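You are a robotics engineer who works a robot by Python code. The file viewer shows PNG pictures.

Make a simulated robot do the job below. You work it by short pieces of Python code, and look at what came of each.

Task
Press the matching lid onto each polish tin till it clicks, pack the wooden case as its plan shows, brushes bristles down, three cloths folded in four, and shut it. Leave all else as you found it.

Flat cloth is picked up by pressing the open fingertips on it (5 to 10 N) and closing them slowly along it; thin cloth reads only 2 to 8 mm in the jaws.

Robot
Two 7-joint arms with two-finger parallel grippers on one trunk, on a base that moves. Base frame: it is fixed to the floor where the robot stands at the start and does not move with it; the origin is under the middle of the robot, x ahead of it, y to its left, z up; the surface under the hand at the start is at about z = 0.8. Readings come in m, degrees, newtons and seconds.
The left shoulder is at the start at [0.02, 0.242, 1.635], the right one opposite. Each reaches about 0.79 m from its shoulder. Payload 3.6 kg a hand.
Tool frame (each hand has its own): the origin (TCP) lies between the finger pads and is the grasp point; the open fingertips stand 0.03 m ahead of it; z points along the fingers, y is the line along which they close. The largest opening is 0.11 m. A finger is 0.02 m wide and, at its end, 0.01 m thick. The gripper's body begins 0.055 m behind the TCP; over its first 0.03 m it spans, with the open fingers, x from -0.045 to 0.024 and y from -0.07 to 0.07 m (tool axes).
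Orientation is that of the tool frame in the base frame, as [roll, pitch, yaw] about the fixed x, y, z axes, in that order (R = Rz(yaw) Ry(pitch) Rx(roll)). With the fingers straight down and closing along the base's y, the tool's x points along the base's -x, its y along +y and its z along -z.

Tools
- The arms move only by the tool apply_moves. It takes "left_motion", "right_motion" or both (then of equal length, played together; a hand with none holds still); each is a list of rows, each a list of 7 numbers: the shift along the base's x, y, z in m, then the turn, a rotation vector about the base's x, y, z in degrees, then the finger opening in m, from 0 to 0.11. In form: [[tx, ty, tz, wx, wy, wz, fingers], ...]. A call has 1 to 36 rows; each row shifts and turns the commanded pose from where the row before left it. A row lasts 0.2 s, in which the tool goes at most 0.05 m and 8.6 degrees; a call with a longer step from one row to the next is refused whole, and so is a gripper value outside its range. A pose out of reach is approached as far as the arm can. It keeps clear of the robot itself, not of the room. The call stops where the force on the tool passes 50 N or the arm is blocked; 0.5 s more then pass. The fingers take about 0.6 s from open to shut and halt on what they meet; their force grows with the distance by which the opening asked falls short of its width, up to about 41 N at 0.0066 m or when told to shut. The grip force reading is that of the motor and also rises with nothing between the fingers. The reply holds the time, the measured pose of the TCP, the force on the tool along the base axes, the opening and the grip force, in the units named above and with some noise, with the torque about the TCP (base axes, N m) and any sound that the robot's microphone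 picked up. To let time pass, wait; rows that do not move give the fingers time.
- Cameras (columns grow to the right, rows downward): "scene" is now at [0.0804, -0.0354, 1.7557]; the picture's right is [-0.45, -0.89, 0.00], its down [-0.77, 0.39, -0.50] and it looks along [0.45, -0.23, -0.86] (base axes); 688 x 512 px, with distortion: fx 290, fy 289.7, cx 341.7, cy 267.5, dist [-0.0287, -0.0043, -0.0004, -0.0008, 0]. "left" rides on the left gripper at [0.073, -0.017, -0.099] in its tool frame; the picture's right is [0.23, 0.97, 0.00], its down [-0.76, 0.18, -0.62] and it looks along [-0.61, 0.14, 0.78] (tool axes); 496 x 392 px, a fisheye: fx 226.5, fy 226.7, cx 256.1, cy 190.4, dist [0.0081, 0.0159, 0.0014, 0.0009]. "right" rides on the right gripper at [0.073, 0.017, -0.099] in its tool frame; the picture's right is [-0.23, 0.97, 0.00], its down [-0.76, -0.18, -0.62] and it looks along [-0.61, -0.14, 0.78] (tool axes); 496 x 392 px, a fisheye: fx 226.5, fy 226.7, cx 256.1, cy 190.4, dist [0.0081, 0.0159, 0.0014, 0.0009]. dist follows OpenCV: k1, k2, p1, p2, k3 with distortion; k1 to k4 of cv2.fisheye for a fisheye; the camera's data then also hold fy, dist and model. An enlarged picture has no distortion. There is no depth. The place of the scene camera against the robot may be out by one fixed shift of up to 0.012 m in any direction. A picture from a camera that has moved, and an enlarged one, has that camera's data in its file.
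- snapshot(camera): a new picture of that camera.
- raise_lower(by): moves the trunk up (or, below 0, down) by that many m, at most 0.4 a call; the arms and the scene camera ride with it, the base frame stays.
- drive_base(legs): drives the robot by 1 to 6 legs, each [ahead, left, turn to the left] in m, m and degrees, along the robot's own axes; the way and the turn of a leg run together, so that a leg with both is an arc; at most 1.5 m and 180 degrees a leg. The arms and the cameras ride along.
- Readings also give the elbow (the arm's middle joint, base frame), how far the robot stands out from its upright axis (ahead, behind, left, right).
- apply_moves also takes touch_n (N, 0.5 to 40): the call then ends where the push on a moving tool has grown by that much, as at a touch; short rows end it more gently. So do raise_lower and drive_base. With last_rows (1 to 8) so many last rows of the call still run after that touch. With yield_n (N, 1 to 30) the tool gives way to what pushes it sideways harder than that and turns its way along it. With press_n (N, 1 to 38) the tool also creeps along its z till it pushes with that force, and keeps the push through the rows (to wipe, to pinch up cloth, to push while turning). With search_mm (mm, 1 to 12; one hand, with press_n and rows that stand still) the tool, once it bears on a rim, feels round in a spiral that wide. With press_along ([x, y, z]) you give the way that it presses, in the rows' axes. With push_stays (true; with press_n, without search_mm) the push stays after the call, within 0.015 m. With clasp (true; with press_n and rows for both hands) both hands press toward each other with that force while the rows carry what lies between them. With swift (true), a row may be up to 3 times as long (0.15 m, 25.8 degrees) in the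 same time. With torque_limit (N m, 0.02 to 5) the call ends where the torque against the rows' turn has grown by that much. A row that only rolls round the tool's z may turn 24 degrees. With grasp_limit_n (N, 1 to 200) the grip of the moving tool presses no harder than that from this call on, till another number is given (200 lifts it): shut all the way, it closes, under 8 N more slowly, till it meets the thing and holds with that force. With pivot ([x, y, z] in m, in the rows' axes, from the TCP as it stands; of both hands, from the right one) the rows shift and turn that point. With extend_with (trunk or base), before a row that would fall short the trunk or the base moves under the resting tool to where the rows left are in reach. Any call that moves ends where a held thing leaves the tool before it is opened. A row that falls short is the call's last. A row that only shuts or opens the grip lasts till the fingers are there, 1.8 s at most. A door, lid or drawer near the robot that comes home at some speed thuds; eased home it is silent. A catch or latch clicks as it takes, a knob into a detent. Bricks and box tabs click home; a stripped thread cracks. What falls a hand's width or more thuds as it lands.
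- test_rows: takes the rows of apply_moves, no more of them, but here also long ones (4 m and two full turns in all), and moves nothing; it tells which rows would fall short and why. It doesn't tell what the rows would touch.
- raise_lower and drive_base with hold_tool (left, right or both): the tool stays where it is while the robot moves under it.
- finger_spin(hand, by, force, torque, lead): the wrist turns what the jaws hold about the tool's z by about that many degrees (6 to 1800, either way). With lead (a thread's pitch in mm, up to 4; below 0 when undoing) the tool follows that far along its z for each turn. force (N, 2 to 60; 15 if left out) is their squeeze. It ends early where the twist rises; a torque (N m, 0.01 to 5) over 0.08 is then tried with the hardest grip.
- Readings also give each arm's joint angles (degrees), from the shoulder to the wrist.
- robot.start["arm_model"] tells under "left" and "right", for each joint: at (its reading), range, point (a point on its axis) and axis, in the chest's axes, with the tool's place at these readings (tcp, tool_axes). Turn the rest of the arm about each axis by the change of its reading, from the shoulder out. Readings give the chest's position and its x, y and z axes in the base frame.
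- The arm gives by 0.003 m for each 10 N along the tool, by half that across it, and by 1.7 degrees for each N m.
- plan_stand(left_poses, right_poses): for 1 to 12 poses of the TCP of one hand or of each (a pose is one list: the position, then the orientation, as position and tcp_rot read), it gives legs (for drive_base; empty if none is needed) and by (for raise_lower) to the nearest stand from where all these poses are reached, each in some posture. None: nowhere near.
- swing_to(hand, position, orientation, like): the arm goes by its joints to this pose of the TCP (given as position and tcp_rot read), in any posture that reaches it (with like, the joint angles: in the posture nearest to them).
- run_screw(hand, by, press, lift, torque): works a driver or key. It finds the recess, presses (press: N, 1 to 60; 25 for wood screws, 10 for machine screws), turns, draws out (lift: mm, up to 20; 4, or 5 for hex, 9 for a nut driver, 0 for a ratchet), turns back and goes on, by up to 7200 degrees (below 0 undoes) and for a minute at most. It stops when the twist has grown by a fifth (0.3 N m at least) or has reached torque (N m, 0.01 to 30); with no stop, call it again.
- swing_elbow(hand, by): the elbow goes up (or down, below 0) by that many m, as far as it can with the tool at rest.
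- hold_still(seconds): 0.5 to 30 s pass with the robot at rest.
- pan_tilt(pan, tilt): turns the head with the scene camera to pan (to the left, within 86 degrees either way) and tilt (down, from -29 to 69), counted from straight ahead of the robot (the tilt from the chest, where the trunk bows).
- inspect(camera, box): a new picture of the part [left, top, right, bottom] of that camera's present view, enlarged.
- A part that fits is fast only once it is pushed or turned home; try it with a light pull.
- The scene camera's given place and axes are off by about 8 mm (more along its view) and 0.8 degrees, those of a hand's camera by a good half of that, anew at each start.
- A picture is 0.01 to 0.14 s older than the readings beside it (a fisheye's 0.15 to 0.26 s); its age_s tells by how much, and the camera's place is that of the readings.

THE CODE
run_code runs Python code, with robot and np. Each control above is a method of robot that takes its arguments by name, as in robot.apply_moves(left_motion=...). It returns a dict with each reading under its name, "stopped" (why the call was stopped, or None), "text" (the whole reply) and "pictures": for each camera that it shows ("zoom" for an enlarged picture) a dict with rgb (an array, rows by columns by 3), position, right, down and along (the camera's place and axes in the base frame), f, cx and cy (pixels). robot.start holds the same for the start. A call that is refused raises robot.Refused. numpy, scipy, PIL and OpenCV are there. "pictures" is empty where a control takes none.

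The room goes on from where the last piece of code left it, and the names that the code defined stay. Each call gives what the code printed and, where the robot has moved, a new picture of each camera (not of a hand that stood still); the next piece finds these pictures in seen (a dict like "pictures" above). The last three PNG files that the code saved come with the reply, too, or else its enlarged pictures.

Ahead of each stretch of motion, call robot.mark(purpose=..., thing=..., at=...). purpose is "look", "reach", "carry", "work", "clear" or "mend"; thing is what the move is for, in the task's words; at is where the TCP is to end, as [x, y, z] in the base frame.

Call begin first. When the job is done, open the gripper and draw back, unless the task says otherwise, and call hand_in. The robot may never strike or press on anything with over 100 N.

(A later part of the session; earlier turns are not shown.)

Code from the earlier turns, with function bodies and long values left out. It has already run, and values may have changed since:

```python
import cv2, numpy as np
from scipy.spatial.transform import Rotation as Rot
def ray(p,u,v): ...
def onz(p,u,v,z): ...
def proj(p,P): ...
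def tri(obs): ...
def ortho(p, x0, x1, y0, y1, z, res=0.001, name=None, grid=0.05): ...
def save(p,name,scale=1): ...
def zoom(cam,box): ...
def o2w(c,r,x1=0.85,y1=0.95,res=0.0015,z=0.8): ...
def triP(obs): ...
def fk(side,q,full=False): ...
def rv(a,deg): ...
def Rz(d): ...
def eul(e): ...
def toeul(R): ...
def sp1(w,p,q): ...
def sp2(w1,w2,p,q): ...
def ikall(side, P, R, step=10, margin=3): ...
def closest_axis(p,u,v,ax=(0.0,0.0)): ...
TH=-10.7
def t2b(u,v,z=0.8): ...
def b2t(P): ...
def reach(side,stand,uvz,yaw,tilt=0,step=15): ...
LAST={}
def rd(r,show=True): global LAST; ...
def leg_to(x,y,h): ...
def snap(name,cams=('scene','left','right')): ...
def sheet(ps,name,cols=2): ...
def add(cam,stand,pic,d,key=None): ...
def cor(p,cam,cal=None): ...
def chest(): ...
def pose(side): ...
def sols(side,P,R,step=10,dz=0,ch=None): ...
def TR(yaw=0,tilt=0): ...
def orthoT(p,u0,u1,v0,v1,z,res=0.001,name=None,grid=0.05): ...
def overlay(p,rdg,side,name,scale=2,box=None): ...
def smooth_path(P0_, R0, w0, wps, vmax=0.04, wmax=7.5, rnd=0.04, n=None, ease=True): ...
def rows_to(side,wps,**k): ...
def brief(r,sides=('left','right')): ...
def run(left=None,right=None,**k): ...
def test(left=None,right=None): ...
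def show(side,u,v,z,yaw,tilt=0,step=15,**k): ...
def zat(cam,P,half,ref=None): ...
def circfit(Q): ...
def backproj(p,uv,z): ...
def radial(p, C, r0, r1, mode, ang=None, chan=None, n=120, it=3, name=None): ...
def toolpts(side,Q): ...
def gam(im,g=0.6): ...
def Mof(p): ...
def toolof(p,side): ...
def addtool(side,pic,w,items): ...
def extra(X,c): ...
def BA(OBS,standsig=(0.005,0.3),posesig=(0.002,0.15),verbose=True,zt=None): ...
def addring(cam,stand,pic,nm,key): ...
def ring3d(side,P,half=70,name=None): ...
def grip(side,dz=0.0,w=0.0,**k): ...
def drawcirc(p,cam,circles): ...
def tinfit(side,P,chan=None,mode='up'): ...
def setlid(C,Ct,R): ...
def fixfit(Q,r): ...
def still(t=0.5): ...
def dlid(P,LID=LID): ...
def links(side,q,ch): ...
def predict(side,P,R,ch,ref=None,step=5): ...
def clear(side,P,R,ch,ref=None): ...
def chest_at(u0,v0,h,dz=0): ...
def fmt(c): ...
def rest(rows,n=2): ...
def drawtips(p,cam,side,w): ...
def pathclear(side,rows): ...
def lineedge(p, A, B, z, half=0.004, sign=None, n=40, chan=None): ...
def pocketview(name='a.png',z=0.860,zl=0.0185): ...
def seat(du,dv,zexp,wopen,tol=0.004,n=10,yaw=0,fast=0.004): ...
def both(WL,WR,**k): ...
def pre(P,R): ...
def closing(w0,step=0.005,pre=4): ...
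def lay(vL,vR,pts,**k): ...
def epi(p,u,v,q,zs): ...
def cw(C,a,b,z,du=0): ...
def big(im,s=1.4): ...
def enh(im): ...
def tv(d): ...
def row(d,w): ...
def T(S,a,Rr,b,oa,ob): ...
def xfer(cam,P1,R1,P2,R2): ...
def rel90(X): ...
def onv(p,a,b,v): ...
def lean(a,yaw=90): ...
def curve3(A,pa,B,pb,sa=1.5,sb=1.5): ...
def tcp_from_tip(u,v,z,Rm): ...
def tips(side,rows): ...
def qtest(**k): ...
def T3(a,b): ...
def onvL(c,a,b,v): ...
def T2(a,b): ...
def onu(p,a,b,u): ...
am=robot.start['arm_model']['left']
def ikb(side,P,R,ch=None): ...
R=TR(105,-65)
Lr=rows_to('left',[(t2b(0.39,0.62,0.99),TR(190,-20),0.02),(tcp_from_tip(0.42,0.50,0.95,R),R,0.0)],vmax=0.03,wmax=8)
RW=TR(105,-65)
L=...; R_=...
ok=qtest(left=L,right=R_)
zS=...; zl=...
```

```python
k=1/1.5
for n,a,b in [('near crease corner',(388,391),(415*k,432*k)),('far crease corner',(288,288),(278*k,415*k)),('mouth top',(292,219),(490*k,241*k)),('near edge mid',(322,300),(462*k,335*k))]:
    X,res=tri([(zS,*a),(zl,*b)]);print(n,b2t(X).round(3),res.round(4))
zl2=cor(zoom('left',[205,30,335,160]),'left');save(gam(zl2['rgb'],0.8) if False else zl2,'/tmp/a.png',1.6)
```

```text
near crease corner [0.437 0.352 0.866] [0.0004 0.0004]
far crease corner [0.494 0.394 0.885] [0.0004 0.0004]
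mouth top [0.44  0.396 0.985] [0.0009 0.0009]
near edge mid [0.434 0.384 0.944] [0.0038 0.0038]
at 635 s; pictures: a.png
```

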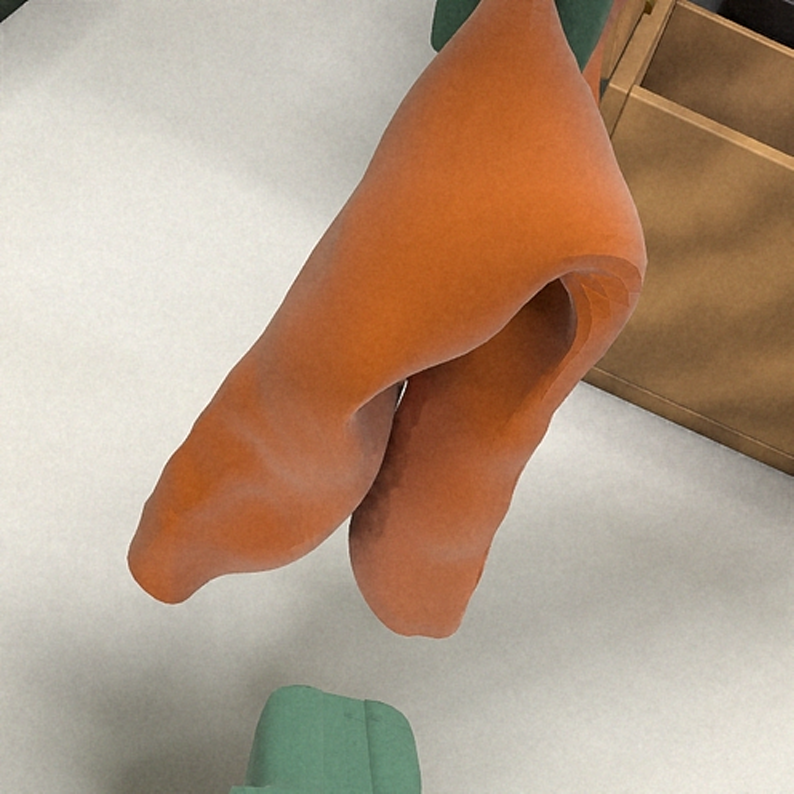

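```python
k=1/1.6
for n,a in [('slit',(403,390)),('dimple',(357,412)),('far bulge',(385,470)),('far lip',(470,350)),('near inner',(470,440)),('near lip',(560,350)),('near low left',(350,540))]:
    print(n,[onv(zl2,a[0]*k,a[1]*k,v).tolist() for v in (0.40,0.38,0.36,0.33)])
def handpts(side,P,R):
    Q=[]
    for x in np.linspace(-0.03,0.03,4):
        for y in np.linspace(-0.07,0.07,9):
            for z in np.linspace(-0.055,-0.125,6):
                xx=np.clip(x,-0.024,0.024) if z>-0.084 else x
                Q.append((xx,y,z,0.0))
    for y in(-0.02,0,0.02):
        for z in np.linspace(-0.055,-0.12,5): Q.append((-0.05,y,z,0.0))
    for z in np.linspace(-0.13,-0.2,5): Q.append((0,0,z,0.047))
    s=-1 if side=='left' else 1
    Q.append((0.083,s*0.019,-0.112,0.03));Q.append((0.055,s*0.013,-0.135,0.012))
    for z in np.linspace(0.02,-0.05,6): Q.append((0,0,z,0.012+max(0,-z)*0.2))
    Q=np.array(Q);return Q[:,:3]@R.T+P,Q[:,3]
def follow(side,rows):
    P,R=pose(side);o=[]
    for r in rows:
        P=P+np.array(r[:3]);R=Rot.from_rotvec(np.radians(r[3:6])).as_matrix()@R;o.append((P,R))
    return o
def gap(PL,RL,PR,RR):
    a,ra=handpts('left',PL,RL);b,rb=handpts('right',PR,RR)
    D=np.linalg.norm(a[:,None]-b[None],axis=2)-ra[:,None]-rb[None]
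    return round(D.min(),3),round((a[:,2]-ra).min()-0.8,3)
RW=TR(105,-75);RR=TR(90,0)
for F,W in [((0.47,0.34,0.99),(0.455,0.345,0.915)),((0.47,0.34,0.97),(0.42,0.32,0.92)),((0.47,0.34,0.935),(0.39,0.30,0.915)),((0.425,0.34,0.89),(0.34,0.295,0.88)),((0.385,0.34,0.86),(0.297,0.295,0.86)),((0.385,0.37,0.825),(0.285,0.33,0.84)),((0.385,0.37,0.82),(0.24,0.37,0.84))]:
    PL=tcp_from_tip(*W,RW);PR=t2b(F[0],F[1],F[2]+0.03)
    print(F,W,gap(PL,RW,PR,RR),len(ikb('left',PL,RW)))
```

```text
slit [[0.458, 0.4, 0.962], [0.46, 0.38, 0.949], [0.462, 0.36, 0.935], [0.465, 0.33, 0.914]]
dimple [[0.464, 0.4, 0.955], [0.467, 0.38, 0.94], [0.47, 0.36, 0.926], [0.474, 0.33, 0.903]]
far bulge [[0.456, 0.4, 0.947], [0.458, 0.38, 0.931], [0.46, 0.36, 0.915], [0.463, 0.33, 0.892]]
far lip [[0.45, 0.4, 0.973], [0.451, 0.38, 0.961], [0.452, 0.36, 0.948], [0.454, 0.33, 0.929]]
near inner [[0.444, 0.4, 0.959], [0.445, 0.38, 0.945], [0.445, 0.36, 0.931], [0.446, 0.33, 0.909]]
near lip [[0.437, 0.4, 0.979], [0.437, 0.38, 0.967], [0.436, 0.36, 0.955], [0.436, 0.33, 0.938]]
near low left [[0.458, 0.4, 0.93], [0.461, 0.38, 0.911], [0.463, 0.36, 0.893], [0.466, 0.33, 0.866]]
(0.47, 0.34, 0.99) (0.455, 0.345, 0.915) (np.float64(0.054), np.float64(0.089)) 28
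(0.47, 0.34, 0.97) (0.42, 0.32, 0.92) (np.float64(0.035), np.float64(0.094)) 29
(0.47, 0.34, 0.935) (0.39, 0.3, 0.915) (np.float64(0.027), np.float64(0.089)) 30
(0.425, 0.34, 0.89) (0.34, 0.295, 0.88) (np.float64(0.023), np.float64(0.054)) 32
(0.385, 0.34, 0.86) (0.297, 0.295, 0.86) (np.float64(0.022), np.float64(0.034)) 30
(0.385, 0.37, 0.825) (0.285, 0.33, 0.84) (np.float64(0.033), np.float64(0.014)) 32
(0.385, 0.37, 0.82) (0.24, 0.37, 0.84) (np.float64(0.075), np.float64(0.014)) 31
at 635 s; pictures: none, as the robot has not moved
```

```python
robot.mark(purpose='mend',thing='orange cloth',at=list(map(float,tcp_from_tip(0.40,0.305,0.945,RW))))
W=[(0.448,0.42,0.932),(0.455,0.37,0.922),(0.463,0.322,0.914),(0.432,0.314,0.918),(0.40,0.305,0.945)]
L=rows_to('left',[(tcp_from_tip(*w,RW),RW,0.0) for w in W],vmax=0.014,rnd=0.012)
PR,RRn=pose('right')
print(len(L),qtest(left=L),min(gap(P,R,PR,RRn)[0] for P,R in follow('left',L)))
r=run(left=L)
zS=cor(zat('scene',t2b(0.43,0.33,0.94),65),'scene');save(zS,'/tmp/b.png')
```

```text
18 (True, 'TEST: every row is in reach\n') 0.03
left uvz [0.3931 0.3332 0.9531] rpy [ -0.7 -75.  105.5] F [0.7 0.3 0.5] T [ 0.06  0.04 -0.09] w 0.0 grip 31.6 
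    q [69.7, 18.3, -96.3, 89.7, -149.3, 1.5, 32.8] elbow [0.253 0.773 1.085]
t 639.0 stopped: None ["left joints allow a turn about the tool's z of: [220.0, -240.0]"]
at 639 s; pictures: scene, left, b.png
```

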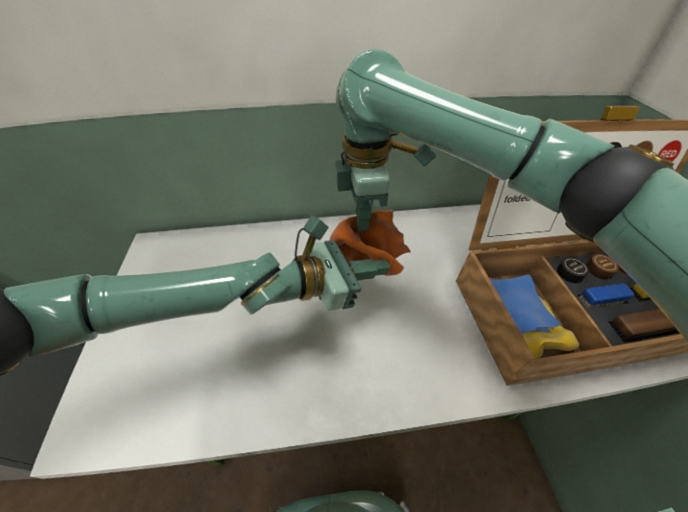

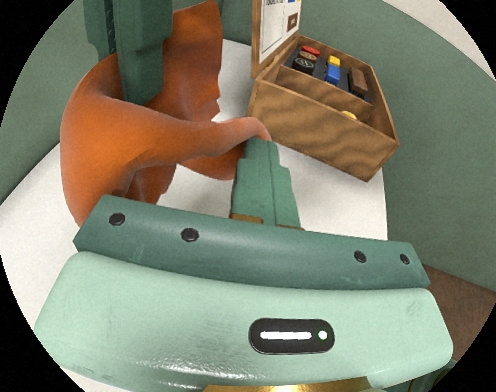

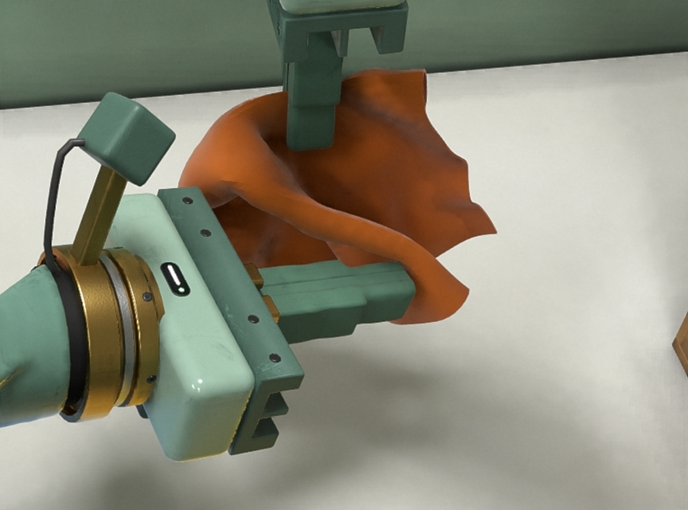

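```python
RP=TR(105,-88)
robot.mark(purpose='mend',thing='orange cloth',at=list(map(float,tcp_from_tip(0.428,0.392,0.903,RP))))
L=rows_to('left',[(tcp_from_tip(0.432,0.322,0.918,RW),RW,0.0),(tcp_from_tip(0.450,0.35,0.91,TR(105,-80)),TR(105,-80),0.0),(tcp_from_tip(0.444,0.385,0.904,RP),RP,0.0),(tcp_from_tip(0.428,0.392,0.903,RP),RP,0.04)],vmax=0.014,rnd=0.01)
print(len(L),qtest(left=L),[gap(P,R,PR,RRn) for P,R in follow('left',L)][-1])
r=run(left=rest(L,1))
zS=cor(zat('scene',t2b(0.45,0.34,0.93),60),'scene');save(zS,'/tmp/b.png')
zl=cor(zoom('left',[150,0,370,220]),'left');save(zl,'/tmp/a.png',1.5)
```

```text
11 (True, 'TEST: every row is in reach\n') (np.float64(0.099), np.float64(0.056))
left uvz [0.4202 0.4218 0.9036] rpy [  2.2 -88.3 103. ] F [0.5 0.7 0.5] T [ 0.05  0.01 -0.07] w 0.0399 grip 0.0 
    q [64.5, 24.7, -101.8, 76.0, -133.6, -35.7, 32.5] elbow [0.229 0.807 1.063]
t 641.7 stopped: None ["left joints allow a turn about the tool's z of: [220.0, -150.0]"]
at 642 s; pictures: scene, left, b.png, a.png
```

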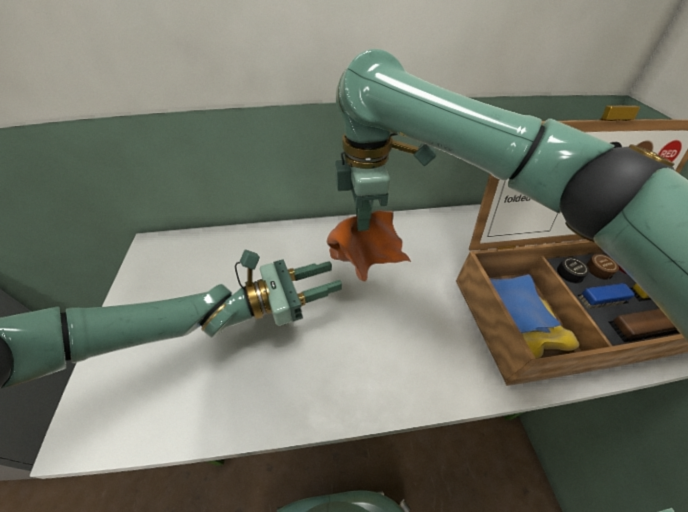

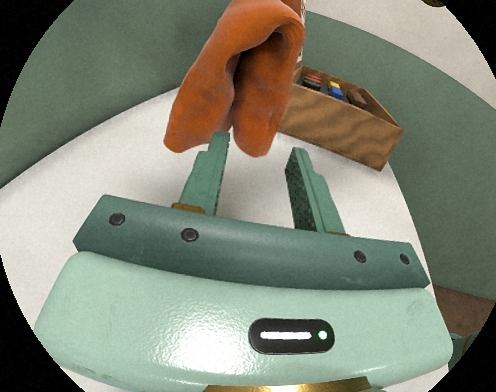

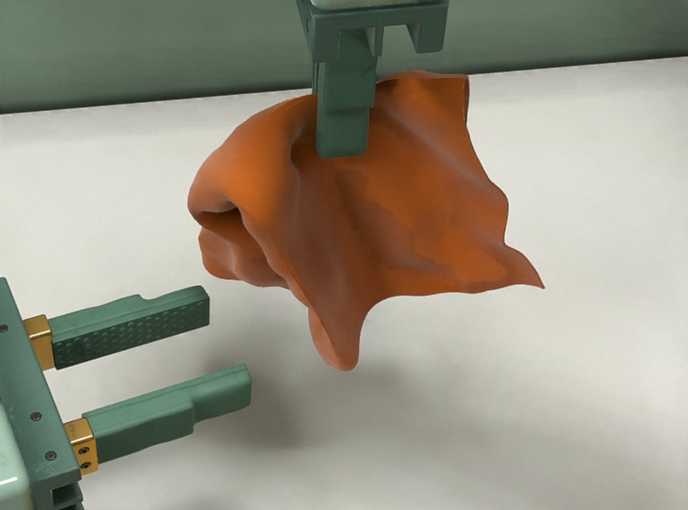

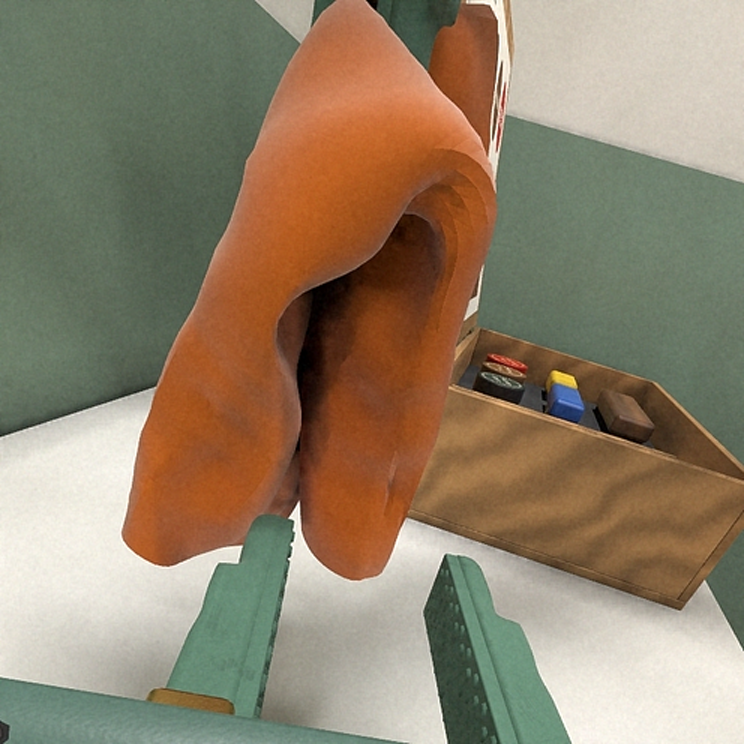

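```python
k=1/1.5
zr=cor(zoom('right',[130,0,370,240]),'right');save(zr,'/tmp/c.png',1.5)
for n,a,b in [('near crease corner',(345,369),(355*k,578*k)),('far crease corner',(215,276),(160*k,565*k)),('mouth top',(236,208),(412*k,213*k))]:
    X,res=tri([(zS,*a),(zl,*b)]);print(n,b2t(X).round(3),res.round(4))
for n,a in [('slit low',(300,490)),('slit mid',(300,400)),('near outer low',(405,515)),('near outer mid',(445,400)),('inner tip',(275,520)),('outer tip',(455,558))]:
    print(n,[onv(zl,a[0]*k,a[1]*k,v).tolist() for v in (0.39,0.37,0.35,0.33,0.30)])
for u in (0.45,0.46,0.47): print(u,onu(zS,375,300,u),onu(zS,450,291,u),onu(zS,543,288,u))
```

```text
near crease corner [0.435 0.338 0.867] [0.0005 0.0005]
far crease corner [0.487 0.395 0.884] [0.0008 0.0008]
mouth top [0.437 0.39  0.979] [0.0006 0.0006]
slit low [[0.449, 0.39, 0.918], [0.455, 0.37, 0.909], [0.46, 0.35, 0.9], [0.466, 0.33, 0.891], [0.474, 0.3, 0.877]]
slit mid [[0.453, 0.39, 0.939], [0.459, 0.37, 0.934], [0.465, 0.35, 0.928], [0.472, 0.33, 0.922], [0.481, 0.3, 0.914]]
near outer low [[0.421, 0.39, 0.921], [0.422, 0.37, 0.912], [0.423, 0.35, 0.904], [0.424, 0.33, 0.895], [0.426, 0.3, 0.882]]
near outer mid [[0.42, 0.39, 0.949], [0.421, 0.37, 0.945], [0.422, 0.35, 0.941], [0.423, 0.33, 0.937], [0.425, 0.3, 0.93]]
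inner tip [[0.455, 0.39, 0.907], [0.461, 0.37, 0.896], [0.468, 0.35, 0.886], [0.474, 0.33, 0.875], [0.484, 0.3, 0.859]]
outer tip [[0.405, 0.39, 0.914], [0.403, 0.37, 0.904], [0.402, 0.35, 0.895], [0.401, 0.33, 0.885], [0.399, 0.3, 0.871]]
0.45 [0.45  0.323 0.897] [0.45  0.287 0.898] [0.45  0.24  0.894]
0.46 [0.46  0.32  0.886] [0.46  0.283 0.887] [0.46  0.235 0.882]
0.47 [0.47  0.317 0.874] [0.47  0.279 0.875] [0.47 0.23 0.87]
at 642 s; pictures: c.png
```

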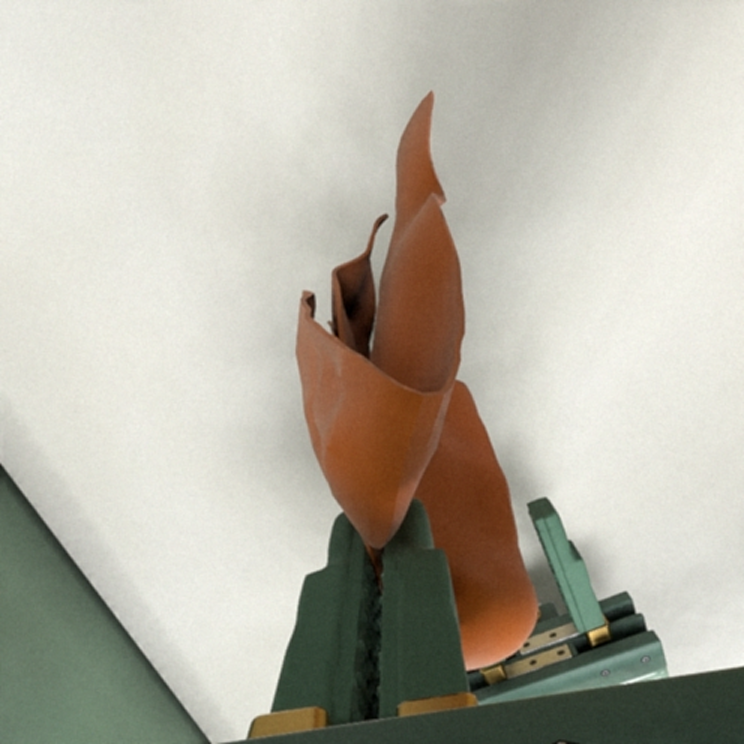

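```python
robot.mark(purpose='mend',thing='orange cloth',at=list(map(float,tcp_from_tip(0.452,0.283,0.909,RP))))
L=rows_to('left',[(tcp_from_tip(0.433,0.368,0.906,RP),RP,0.048),(tcp_from_tip(0.446,0.325,0.908,RP),RP,0.048),(tcp_from_tip(0.455,0.283,0.909,RP),RP,0.044)],vmax=0.012,rnd=0.01)
print(len(L),qtest(left=L),[gap(P,R,PR,RRn) for P,R in follow('left',L)][-1])
r=run(left=L)
zS=cor(zat('scene',t2b(0.45,0.32,0.93),60),'scene');save(zS,'/tmp/b.png')
zr=cor(zoom('right',[130,0,370,240]),'right');save(zr,'/tmp/c.png',1.5)
```

```text
11 (True, 'TEST: every row is in reach\n') (np.float64(0.046), np.float64(0.062))
left uvz [0.4474 0.3108 0.91  ] rpy [  2.9 -87.9 102. ] F [0.2 0.4 0.7] T [ 0.08  0.02 -0.02] w 0.0459 grip 0.0 
    q [66.2, 4.3, -102.7, 56.2, -132.0, -34.4, 36.1] elbow [0.25  0.698 1.061]
t 644.5 stopped: None ["left joints allow a turn about the tool's z of: [220.0, -140.0]"]
at 645 s; pictures: scene, left, b.png, c.png
```

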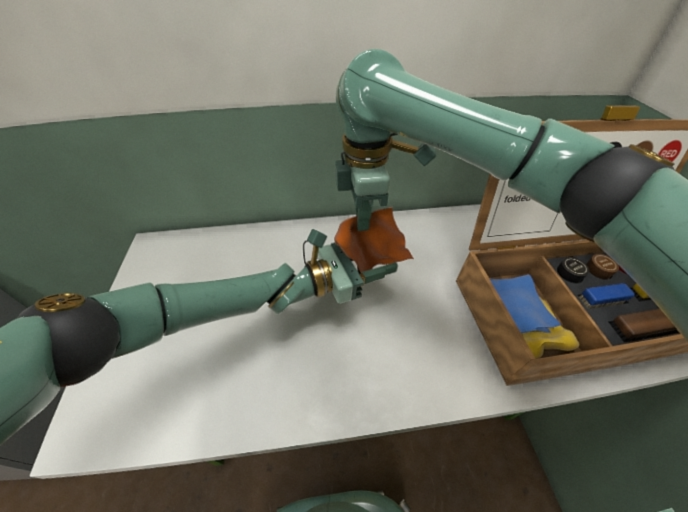

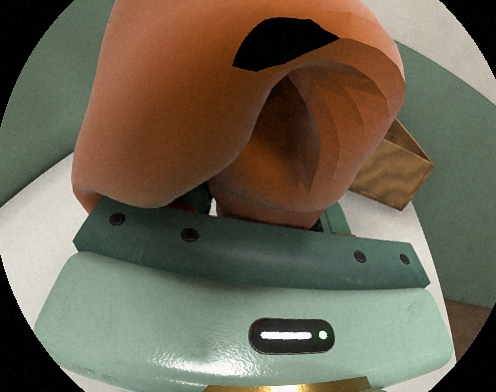

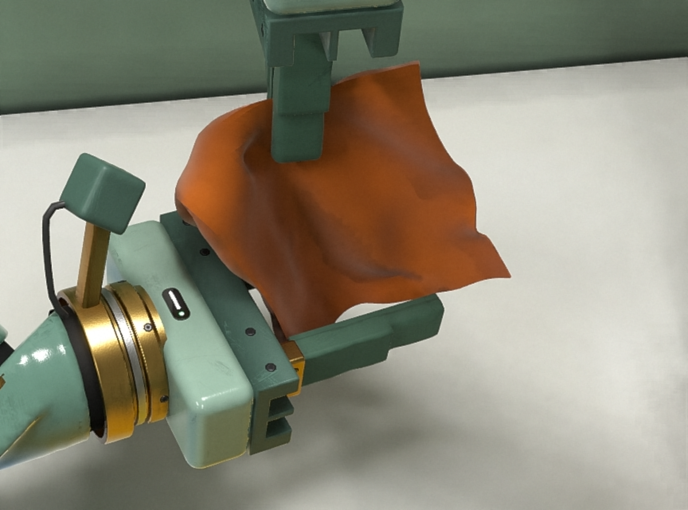

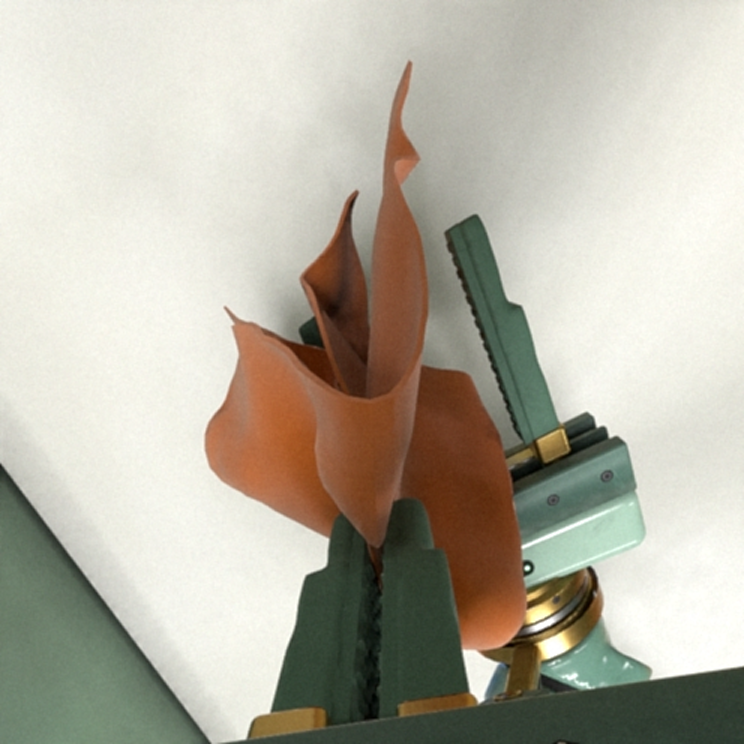

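```python
r=run(left=[[0,0,0,0,0,0,w] for w in (0.034,0.022,0.012,0.0)])
zS=cor(zat('scene',t2b(0.45,0.32,0.93),60),'scene');save(zS,'/tmp/b.png')
zr=cor(zoom('right',[130,0,370,240]),'right');save(zr,'/tmp/c.png',1.5)
```

```text
left uvz [0.4473 0.3114 0.9104] rpy [ -3.3 -87.8 108.2] F [1.2 0.7 1.6] T [ 0.09  0.04 -0.1 ] w 0.0033 grip 20.6 
    q [66.3, 4.5, -102.8, 56.6, -131.9, -34.0, 36.1] elbow [0.249 0.699 1.062]
t 647.9 stopped: None ["left joints allow a turn about the tool's z of: [220.0, -140.0]"]
at 649 s; pictures: scene, left, b.png, c.png
```

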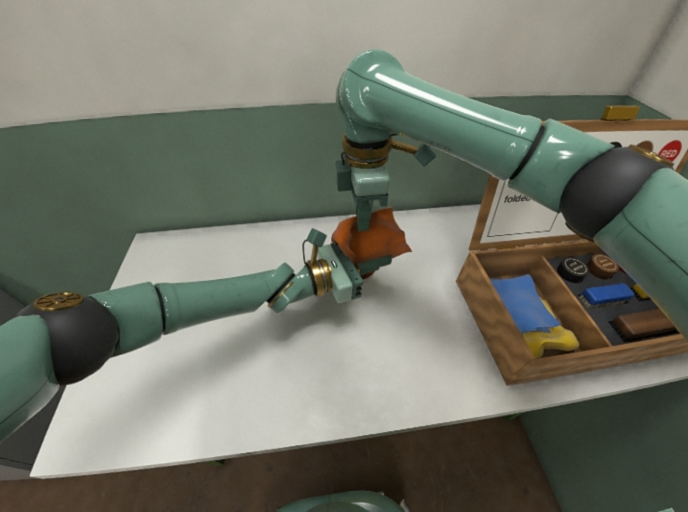

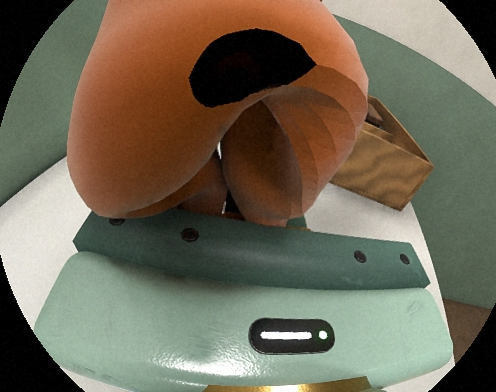

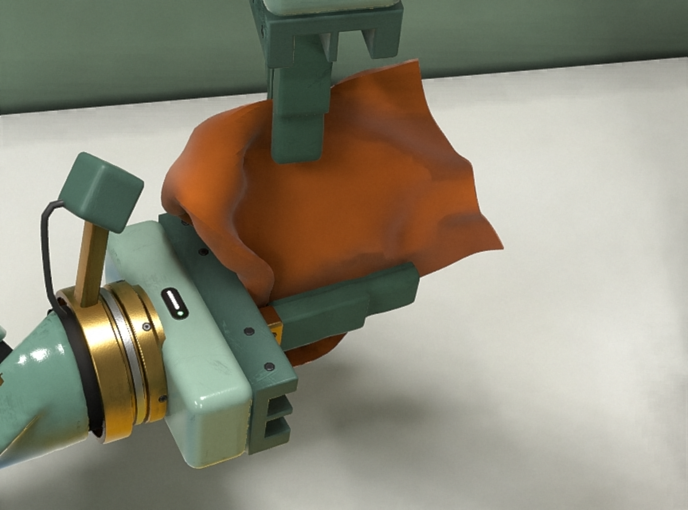

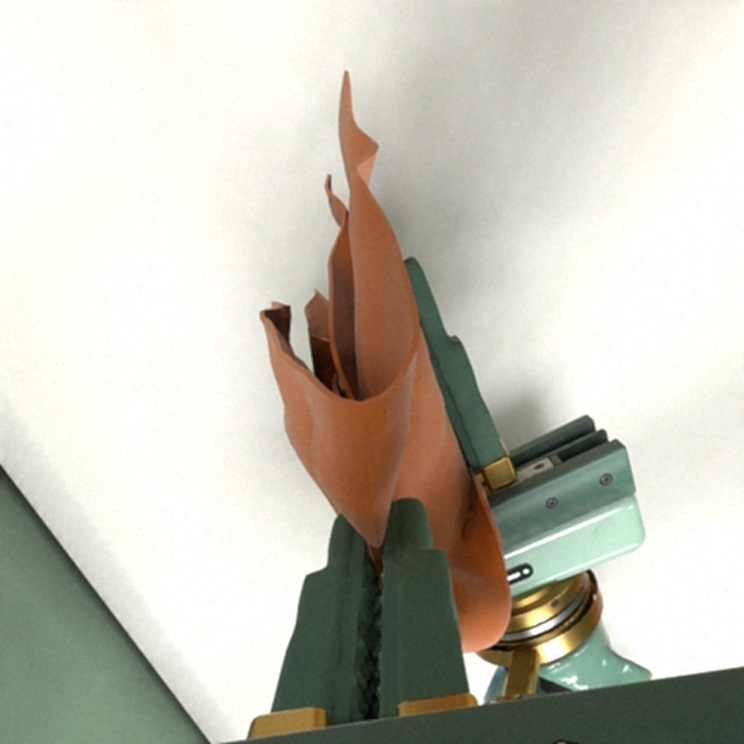

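```python
def RL(yaw,p): return TR(yaw,-(90-p))
def Rr(a): # right body leaning toward +u by a
    return Rot.from_rotvec(np.radians(a)*tv([0,1,0])).as_matrix()@TR(90,0)
print(b2t(Rr(15)[:,2]))
plan=[((0.47,0.34,0.965),0,(0.42,0.285,0.907),102,4),((0.47,0.34,0.935),5,(0.402,0.29,0.905),100,6),((0.43,0.34,0.895),10,(0.36,0.292,0.875),100,8),((0.385,0.34,0.86),10,(0.315,0.295,0.853),100,13),((0.385,0.355,0.838),10,(0.305,0.31,0.843),100,15),((0.385,0.36,0.83),5,(0.255,0.335,0.843),100,15)]
for F,a,W,y,p in plan:
    Rl=RL(y,p);PL=tcp_from_tip(*W,Rl)
    print(F,W,[gap(PL,Rl,tcp_from_tip(*F,Rr(aa)),Rr(aa))[0] for aa in (0,a,15)],gap(PL,Rl,tcp_from_tip(*F,Rr(a)),Rr(a))[1],len(ikb('left',PL,Rl)),len(ikb('right',tcp_from_tip(*F,Rr(a)),Rr(a))))
```

```text
[-0.2588 -0.     -0.9659]
(0.47, 0.34, 0.965) (0.42, 0.285, 0.907) [np.float64(0.042), np.float64(0.042), np.float64(0.044)] 0.063 24 19
(0.47, 0.34, 0.935) (0.402, 0.29, 0.905) [np.float64(0.032), np.float64(0.034), np.float64(0.034)] 0.064 25 19
(0.43, 0.34, 0.895) (0.36, 0.292, 0.875) [np.float64(0.029), np.float64(0.033), np.float64(0.036)] 0.037 29 20
(0.385, 0.34, 0.86) (0.315, 0.295, 0.853) [np.float64(0.021), np.float64(0.026), np.float64(0.029)] 0.023 31 19
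(0.385, 0.355, 0.838) (0.305, 0.31, 0.843) [np.float64(0.014), np.float64(0.027), np.float64(0.033)] 0.017 31 21
(0.385, 0.36, 0.83) (0.255, 0.335, 0.843) [np.float64(0.047), np.float64(0.051), np.float64(0.063)] 0.017 29 23
at 649 s; pictures: none, as the robot has not moved
```

```python
RV=TR(90,0)
robot.mark(purpose='mend',thing='orange cloth',at=list(map(float,tcp_from_tip(0.402,0.29,0.908,RL(100,6)))))
WL=[(tcp_from_tip(0.425,0.285,0.912,RL(102,4)),RL(102,4),0.0),(tcp_from_tip(0.403,0.29,0.910,RL(100,6)),RL(100,6),0.0)]
WR=[(tcp_from_tip(0.47,0.34,0.972,RV),RV,0.0),(tcp_from_tip(0.47,0.34,0.938,RV),RV,0.0)]
L,R_=both(WL,WR,vmax=0.008,rnd=0.01)
for (a,b),(c,d) in zip(follow('left',L),follow('right',R_)):
    print(np.round(np.linalg.norm((a+0.03*b[:,2]-c-0.03*d[:,2])@Rz(TH)[:,[0,2]]),3),end=' ')
print(len(L),qtest(left=L,right=R_))
```

```text
0.078 0.072 0.068 0.066 0.066 0.068 0.071 0.073 8 (True, 'TEST: every row is in reach\n')
at 649 s; pictures: scene
```

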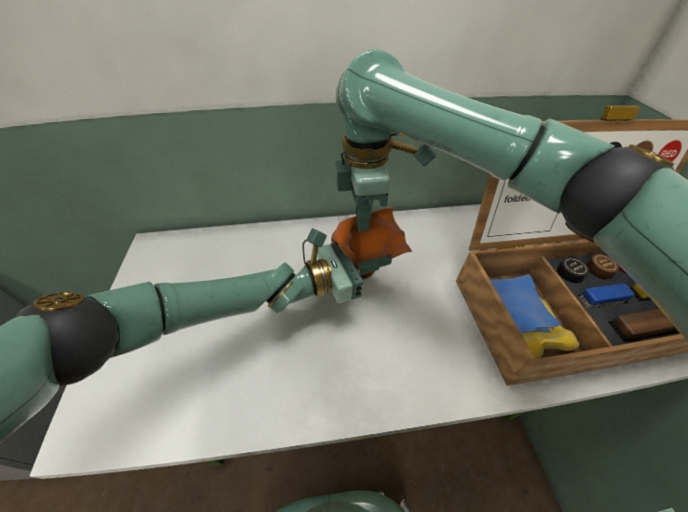

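```python
r=run(left=L,right=R_)
zS=cor(zat('scene',t2b(0.43,0.32,0.90),65),'scene');save(zS,'/tmp/b.png')
```

```text
left uvz [0.4012 0.3208 0.9131] rpy [ -3.4 -83.9 103.4] F [12.9  0.9 -1. ] T [-0.01  0.3  -0.4 ] w 0.0033 grip 41.2 
    q [67.7, 11.1, -103.9, 71.3, -136.5, -25.9, 33.9] elbow [0.252 0.735 1.07 ]
right uvz [0.4667 0.3409 0.9681] rpy [-0.6  0.1 90.1] F [-11.9  -0.5   1.5] T [0.03 0.42 0.11] w 0.0033 grip 40.3 
    q [78.5, 21.7, -73.6, 77.4, 111.7, -117.7, 2.1] elbow [0.272 0.13  1.141]
t 650.6 stopped: None ["left joints allow a turn about the tool's z of: [220.0, -150.0]", "right joints allow a turn about the tool's z of: [180.0, -180.0]"]
at 651 s; pictures: scene, right, left, b.png
```

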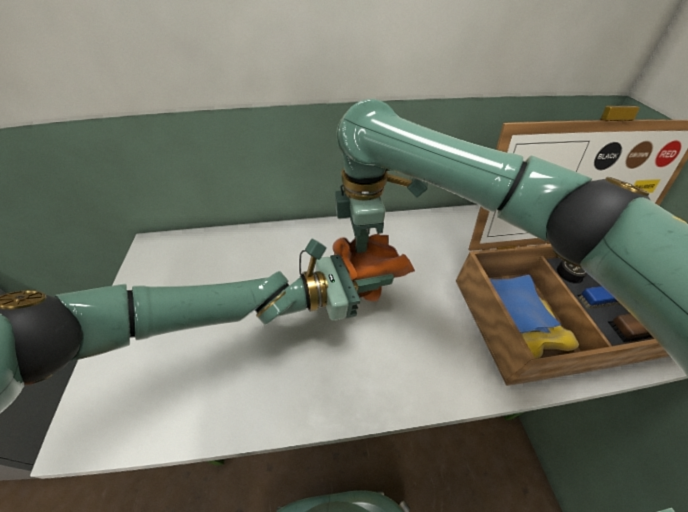

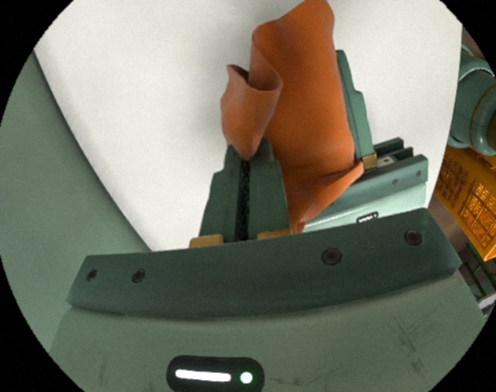

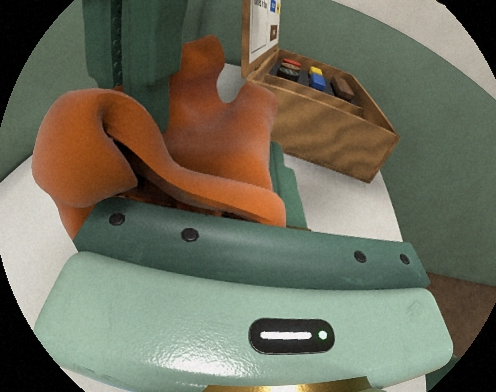

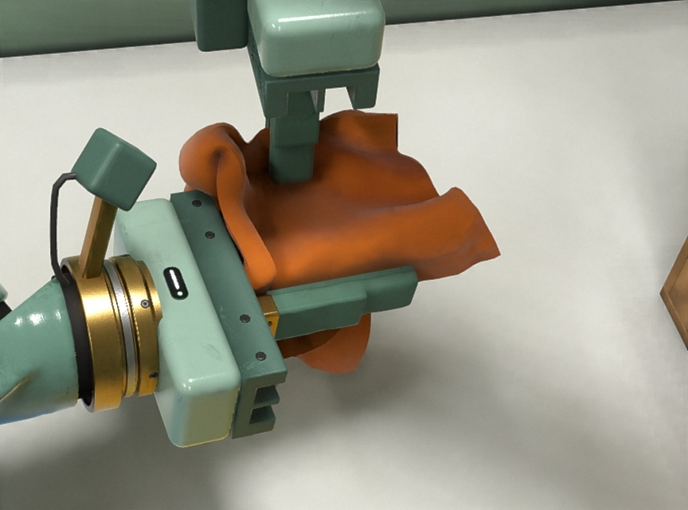

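```python
L=rows_to('left',[(tcp_from_tip(0.413,0.291,0.910,RL(97,6)),RL(97,6),0.0)],vmax=0.008)
r=run(left=L)
zS=cor(zat('scene',t2b(0.43,0.32,0.89),60),'scene');save(zS,'/tmp/b.png')
zr=cor(zoom('right',[160,0,400,240]),'right');save(zr,'/tmp/c.png',1.5)
print(LAST['right_ft_force'])
```

```text
left uvz [0.4069 0.3201 0.913 ] rpy [  1.8 -84.1  95.4] F [5.  0.8 0.1] T [ 0.06  0.13 -0.15] w 0.003 grip 41.1 
    q [70.3, 9.1, -107.6, 67.0, -136.9, -32.0, 40.1] elbow [0.259 0.725 1.08 ]
t 651.8 stopped: None ["left joints allow a turn about the tool's z of: [220.0, -140.0]"]
[-4.5, 0.4, 0.7]
at 652 s; pictures: scene, left, b.png, c.png
```

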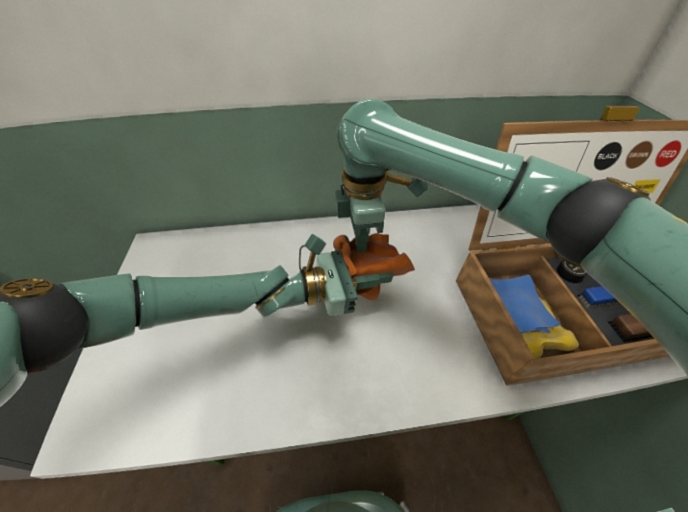

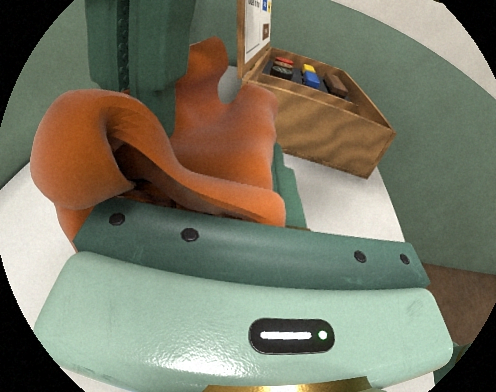

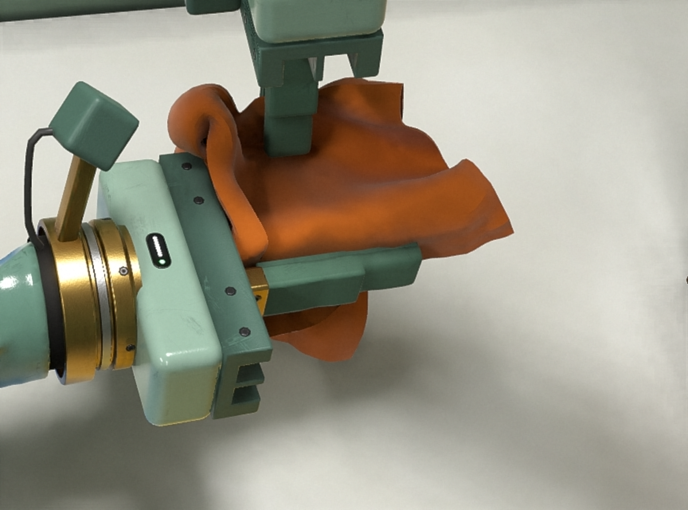

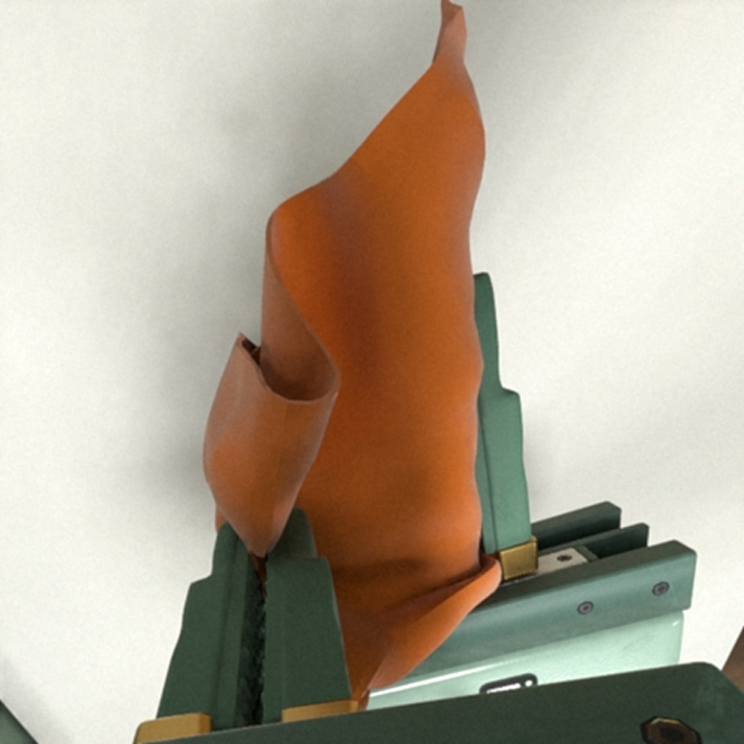

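```python
for u in (0.44,0.45,0.46,0.47,0.48): print(u,onu(zS,335,360,u),onu(zS,365,320,u),onu(zS,280,341,u))
z=zoom('scene',[345,270,405,315]);save(gam(z['rgb'],0.7) if True else z,'/tmp/a.png')
```

```text
0.44 [0.44  0.312 0.785] [0.44  0.299 0.819] [0.44  0.344 0.809]
0.45 [0.45  0.309 0.77 ] [0.45  0.296 0.805] [0.45  0.341 0.794]
0.46 [0.46  0.306 0.755] [0.46  0.292 0.791] [0.46  0.339 0.78 ]
0.47 [0.47  0.302 0.739] [0.47  0.288 0.777] [0.47  0.336 0.765]
0.48 [0.48  0.299 0.724] [0.48  0.284 0.762] [0.48  0.334 0.751]
at 652 s; pictures: a.png
```

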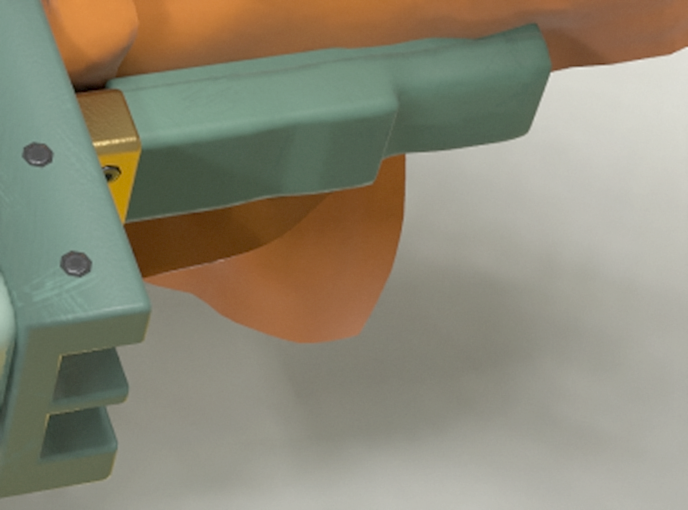

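```python
robot.mark(purpose='mend',thing='orange cloth',at=list(map(float,tcp_from_tip(0.375,0.34,0.874,RV))))
WL=[(tcp_from_tip(0.380,0.291,0.877,RL(97,7)),RL(97,7),0.0),(tcp_from_tip(0.324,0.291,0.852,RL(97,11)),RL(97,11),0.0)]
WR=[(tcp_from_tip(0.432,0.34,0.903,RV),RV,0.0),(tcp_from_tip(0.375,0.34,0.875,RV),RV,0.0)]
L,R_=both(WL,WR,vmax=0.014,rnd=0.015)
for (a,b),(c,d) in zip(follow('left',L),follow('right',R_)):
    print(np.round((a+0.03*b[:,2]-c-0.03*d[:,2])@Rz(TH),3),gap(a,b,c,d))
ok=qtest(left=L,right=R_);print(len(L),ok)
```

```text
[-0.058 -0.049 -0.028] (np.float64(0.022), np.float64(0.065))
[-0.056 -0.049 -0.028] (np.float64(0.02), np.float64(0.056))
[-0.055 -0.049 -0.028] (np.float64(0.019), np.float64(0.048))
[-0.054 -0.049 -0.027] (np.float64(0.018), np.float64(0.04))
[-0.054 -0.049 -0.026] (np.float64(0.015), np.float64(0.035))
[-0.053 -0.049 -0.026] (np.float64(0.013), np.float64(0.031))
[-0.052 -0.049 -0.025] (np.float64(0.011), np.float64(0.027))
[-0.052 -0.049 -0.024] (np.float64(0.01), np.float64(0.023))
[-0.051 -0.049 -0.023] (np.float64(0.008), np.float64(0.02))
[-0.051 -0.049 -0.023] (np.float64(0.008), np.float64(0.019))
10 (True, 'TEST: every row is in reach\n')
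at 652 s; pictures: scene
```

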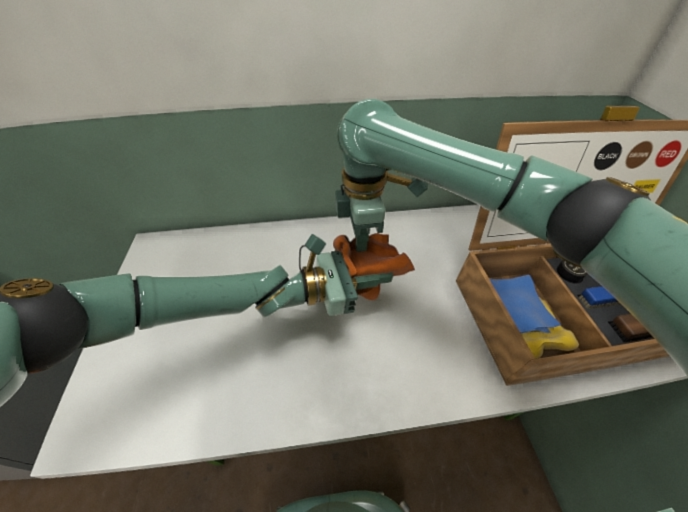

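```python
WL=[(tcp_from_tip(0.378,0.291,0.877,RL(97,6)),RL(97,6),0.0),(tcp_from_tip(0.321,0.291,0.858,RL(97,6)),RL(97,6),0.0)]
WR=[(tcp_from_tip(0.432,0.34,0.905,RV),RV,0.0),(tcp_from_tip(0.375,0.34,0.886,RV),RV,0.0)]
L,R_=both(WL,WR,vmax=0.014,rnd=0.015)
g=[gap(a,b,c,d) for (a,b),(c,d) in zip(follow('left',L),follow('right',R_))];print(g[-1])
ok=qtest(left=L,right=R_);print(len(L),ok)
if ok[0] and min(x[0] for x in g)>0.014:
    r=run(left=L,right=R_)
    zS=cor(zat('scene',t2b(0.38,0.32,0.84),70),'scene');save(zS,'/tmp/b.png')
```

```text
(np.float64(0.019), np.float64(0.017))
10 (True, 'TEST: every row is in reach\n')
left uvz [0.3168 0.32   0.8611] rpy [  1.7 -84.2  94.9] F [2.3 0.8 0.2] T [ 0.06  0.07 -0.09] w 0.003 grip 40.9 
    q [56.9, 13.5, -102.7, 77.7, -137.1, -24.4, 20.8] elbow [0.217 0.747 1.023]
right uvz [0.376  0.3403 0.9163] rpy [ 0.1 -0.3 89.9] F [-1.5 -0.3  0.5] T [0.01 0.1  0.05] w 0.0033 grip 40.7 
    q [70.7, 30.6, -78.5, 100.9, 104.6, -112.6, 14.7] elbow [0.241 0.084 1.108]
t 654.8 stopped: None ["left joints allow a turn about the tool's z of: [210.0, -160.0]", "right joints allow a turn about the tool's z of: [160.0, -190.0]"]
at 655 s; pictures: scene, right, left, b.png
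```

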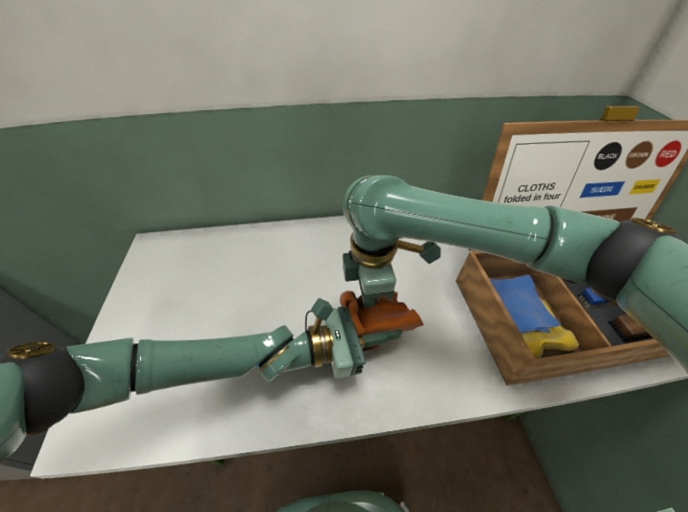

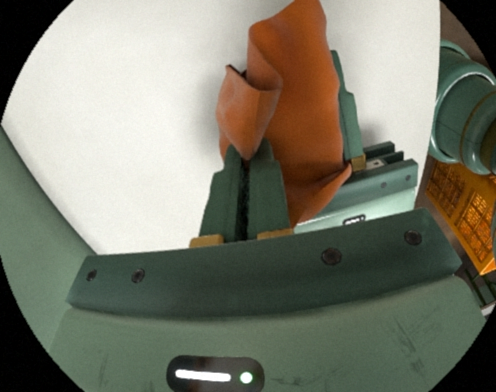

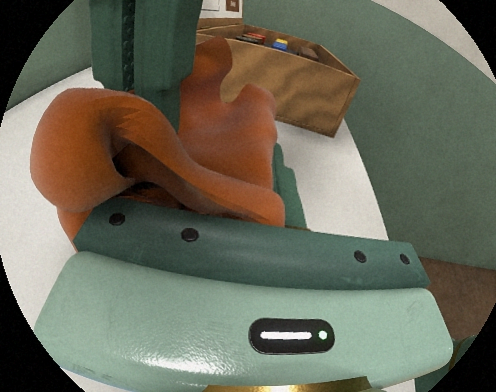

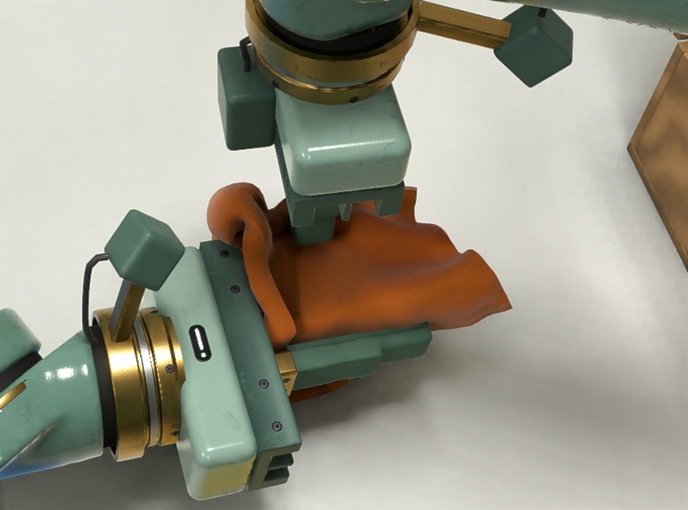

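```python
zr=cor(zoom('right',[185,20,315,190]),'right');save(gam(zr['rgb'],0.8),'/tmp/c.png',1.6)
zl=cor(zoom('left',[10,60,250,300]),'left');save(gam(zl['rgb'],0.7),'/tmp/a.png',1.5)
z=zoom('scene',[345,310,425,370]);save(gam(z['rgb'],0.6),'/tmp/b.png')
pR=cor(robot.snapshot(camera='right')['pictures']['right'],'right')
for zz in (0.80,0.82,0.84,0.86,0.88): print(zz,b2t(onz(pR,228,66,zz)).round(3),b2t(onz(pR,217,115,zz)).round(3))
```

```text
0.8 [0.388 0.293 0.8  ] [0.411 0.336 0.8  ]
0.82 [0.385 0.291 0.82 ] [0.406 0.33  0.82 ]
0.84 [0.382 0.29  0.84 ] [0.401 0.324 0.84 ]
0.86 [0.379 0.288 0.86 ] [0.396 0.318 0.86 ]
0.88 [0.376 0.286 0.88 ] [0.391 0.312 0.88 ]
at 655 s; pictures: c.png, a.png, b.png
```

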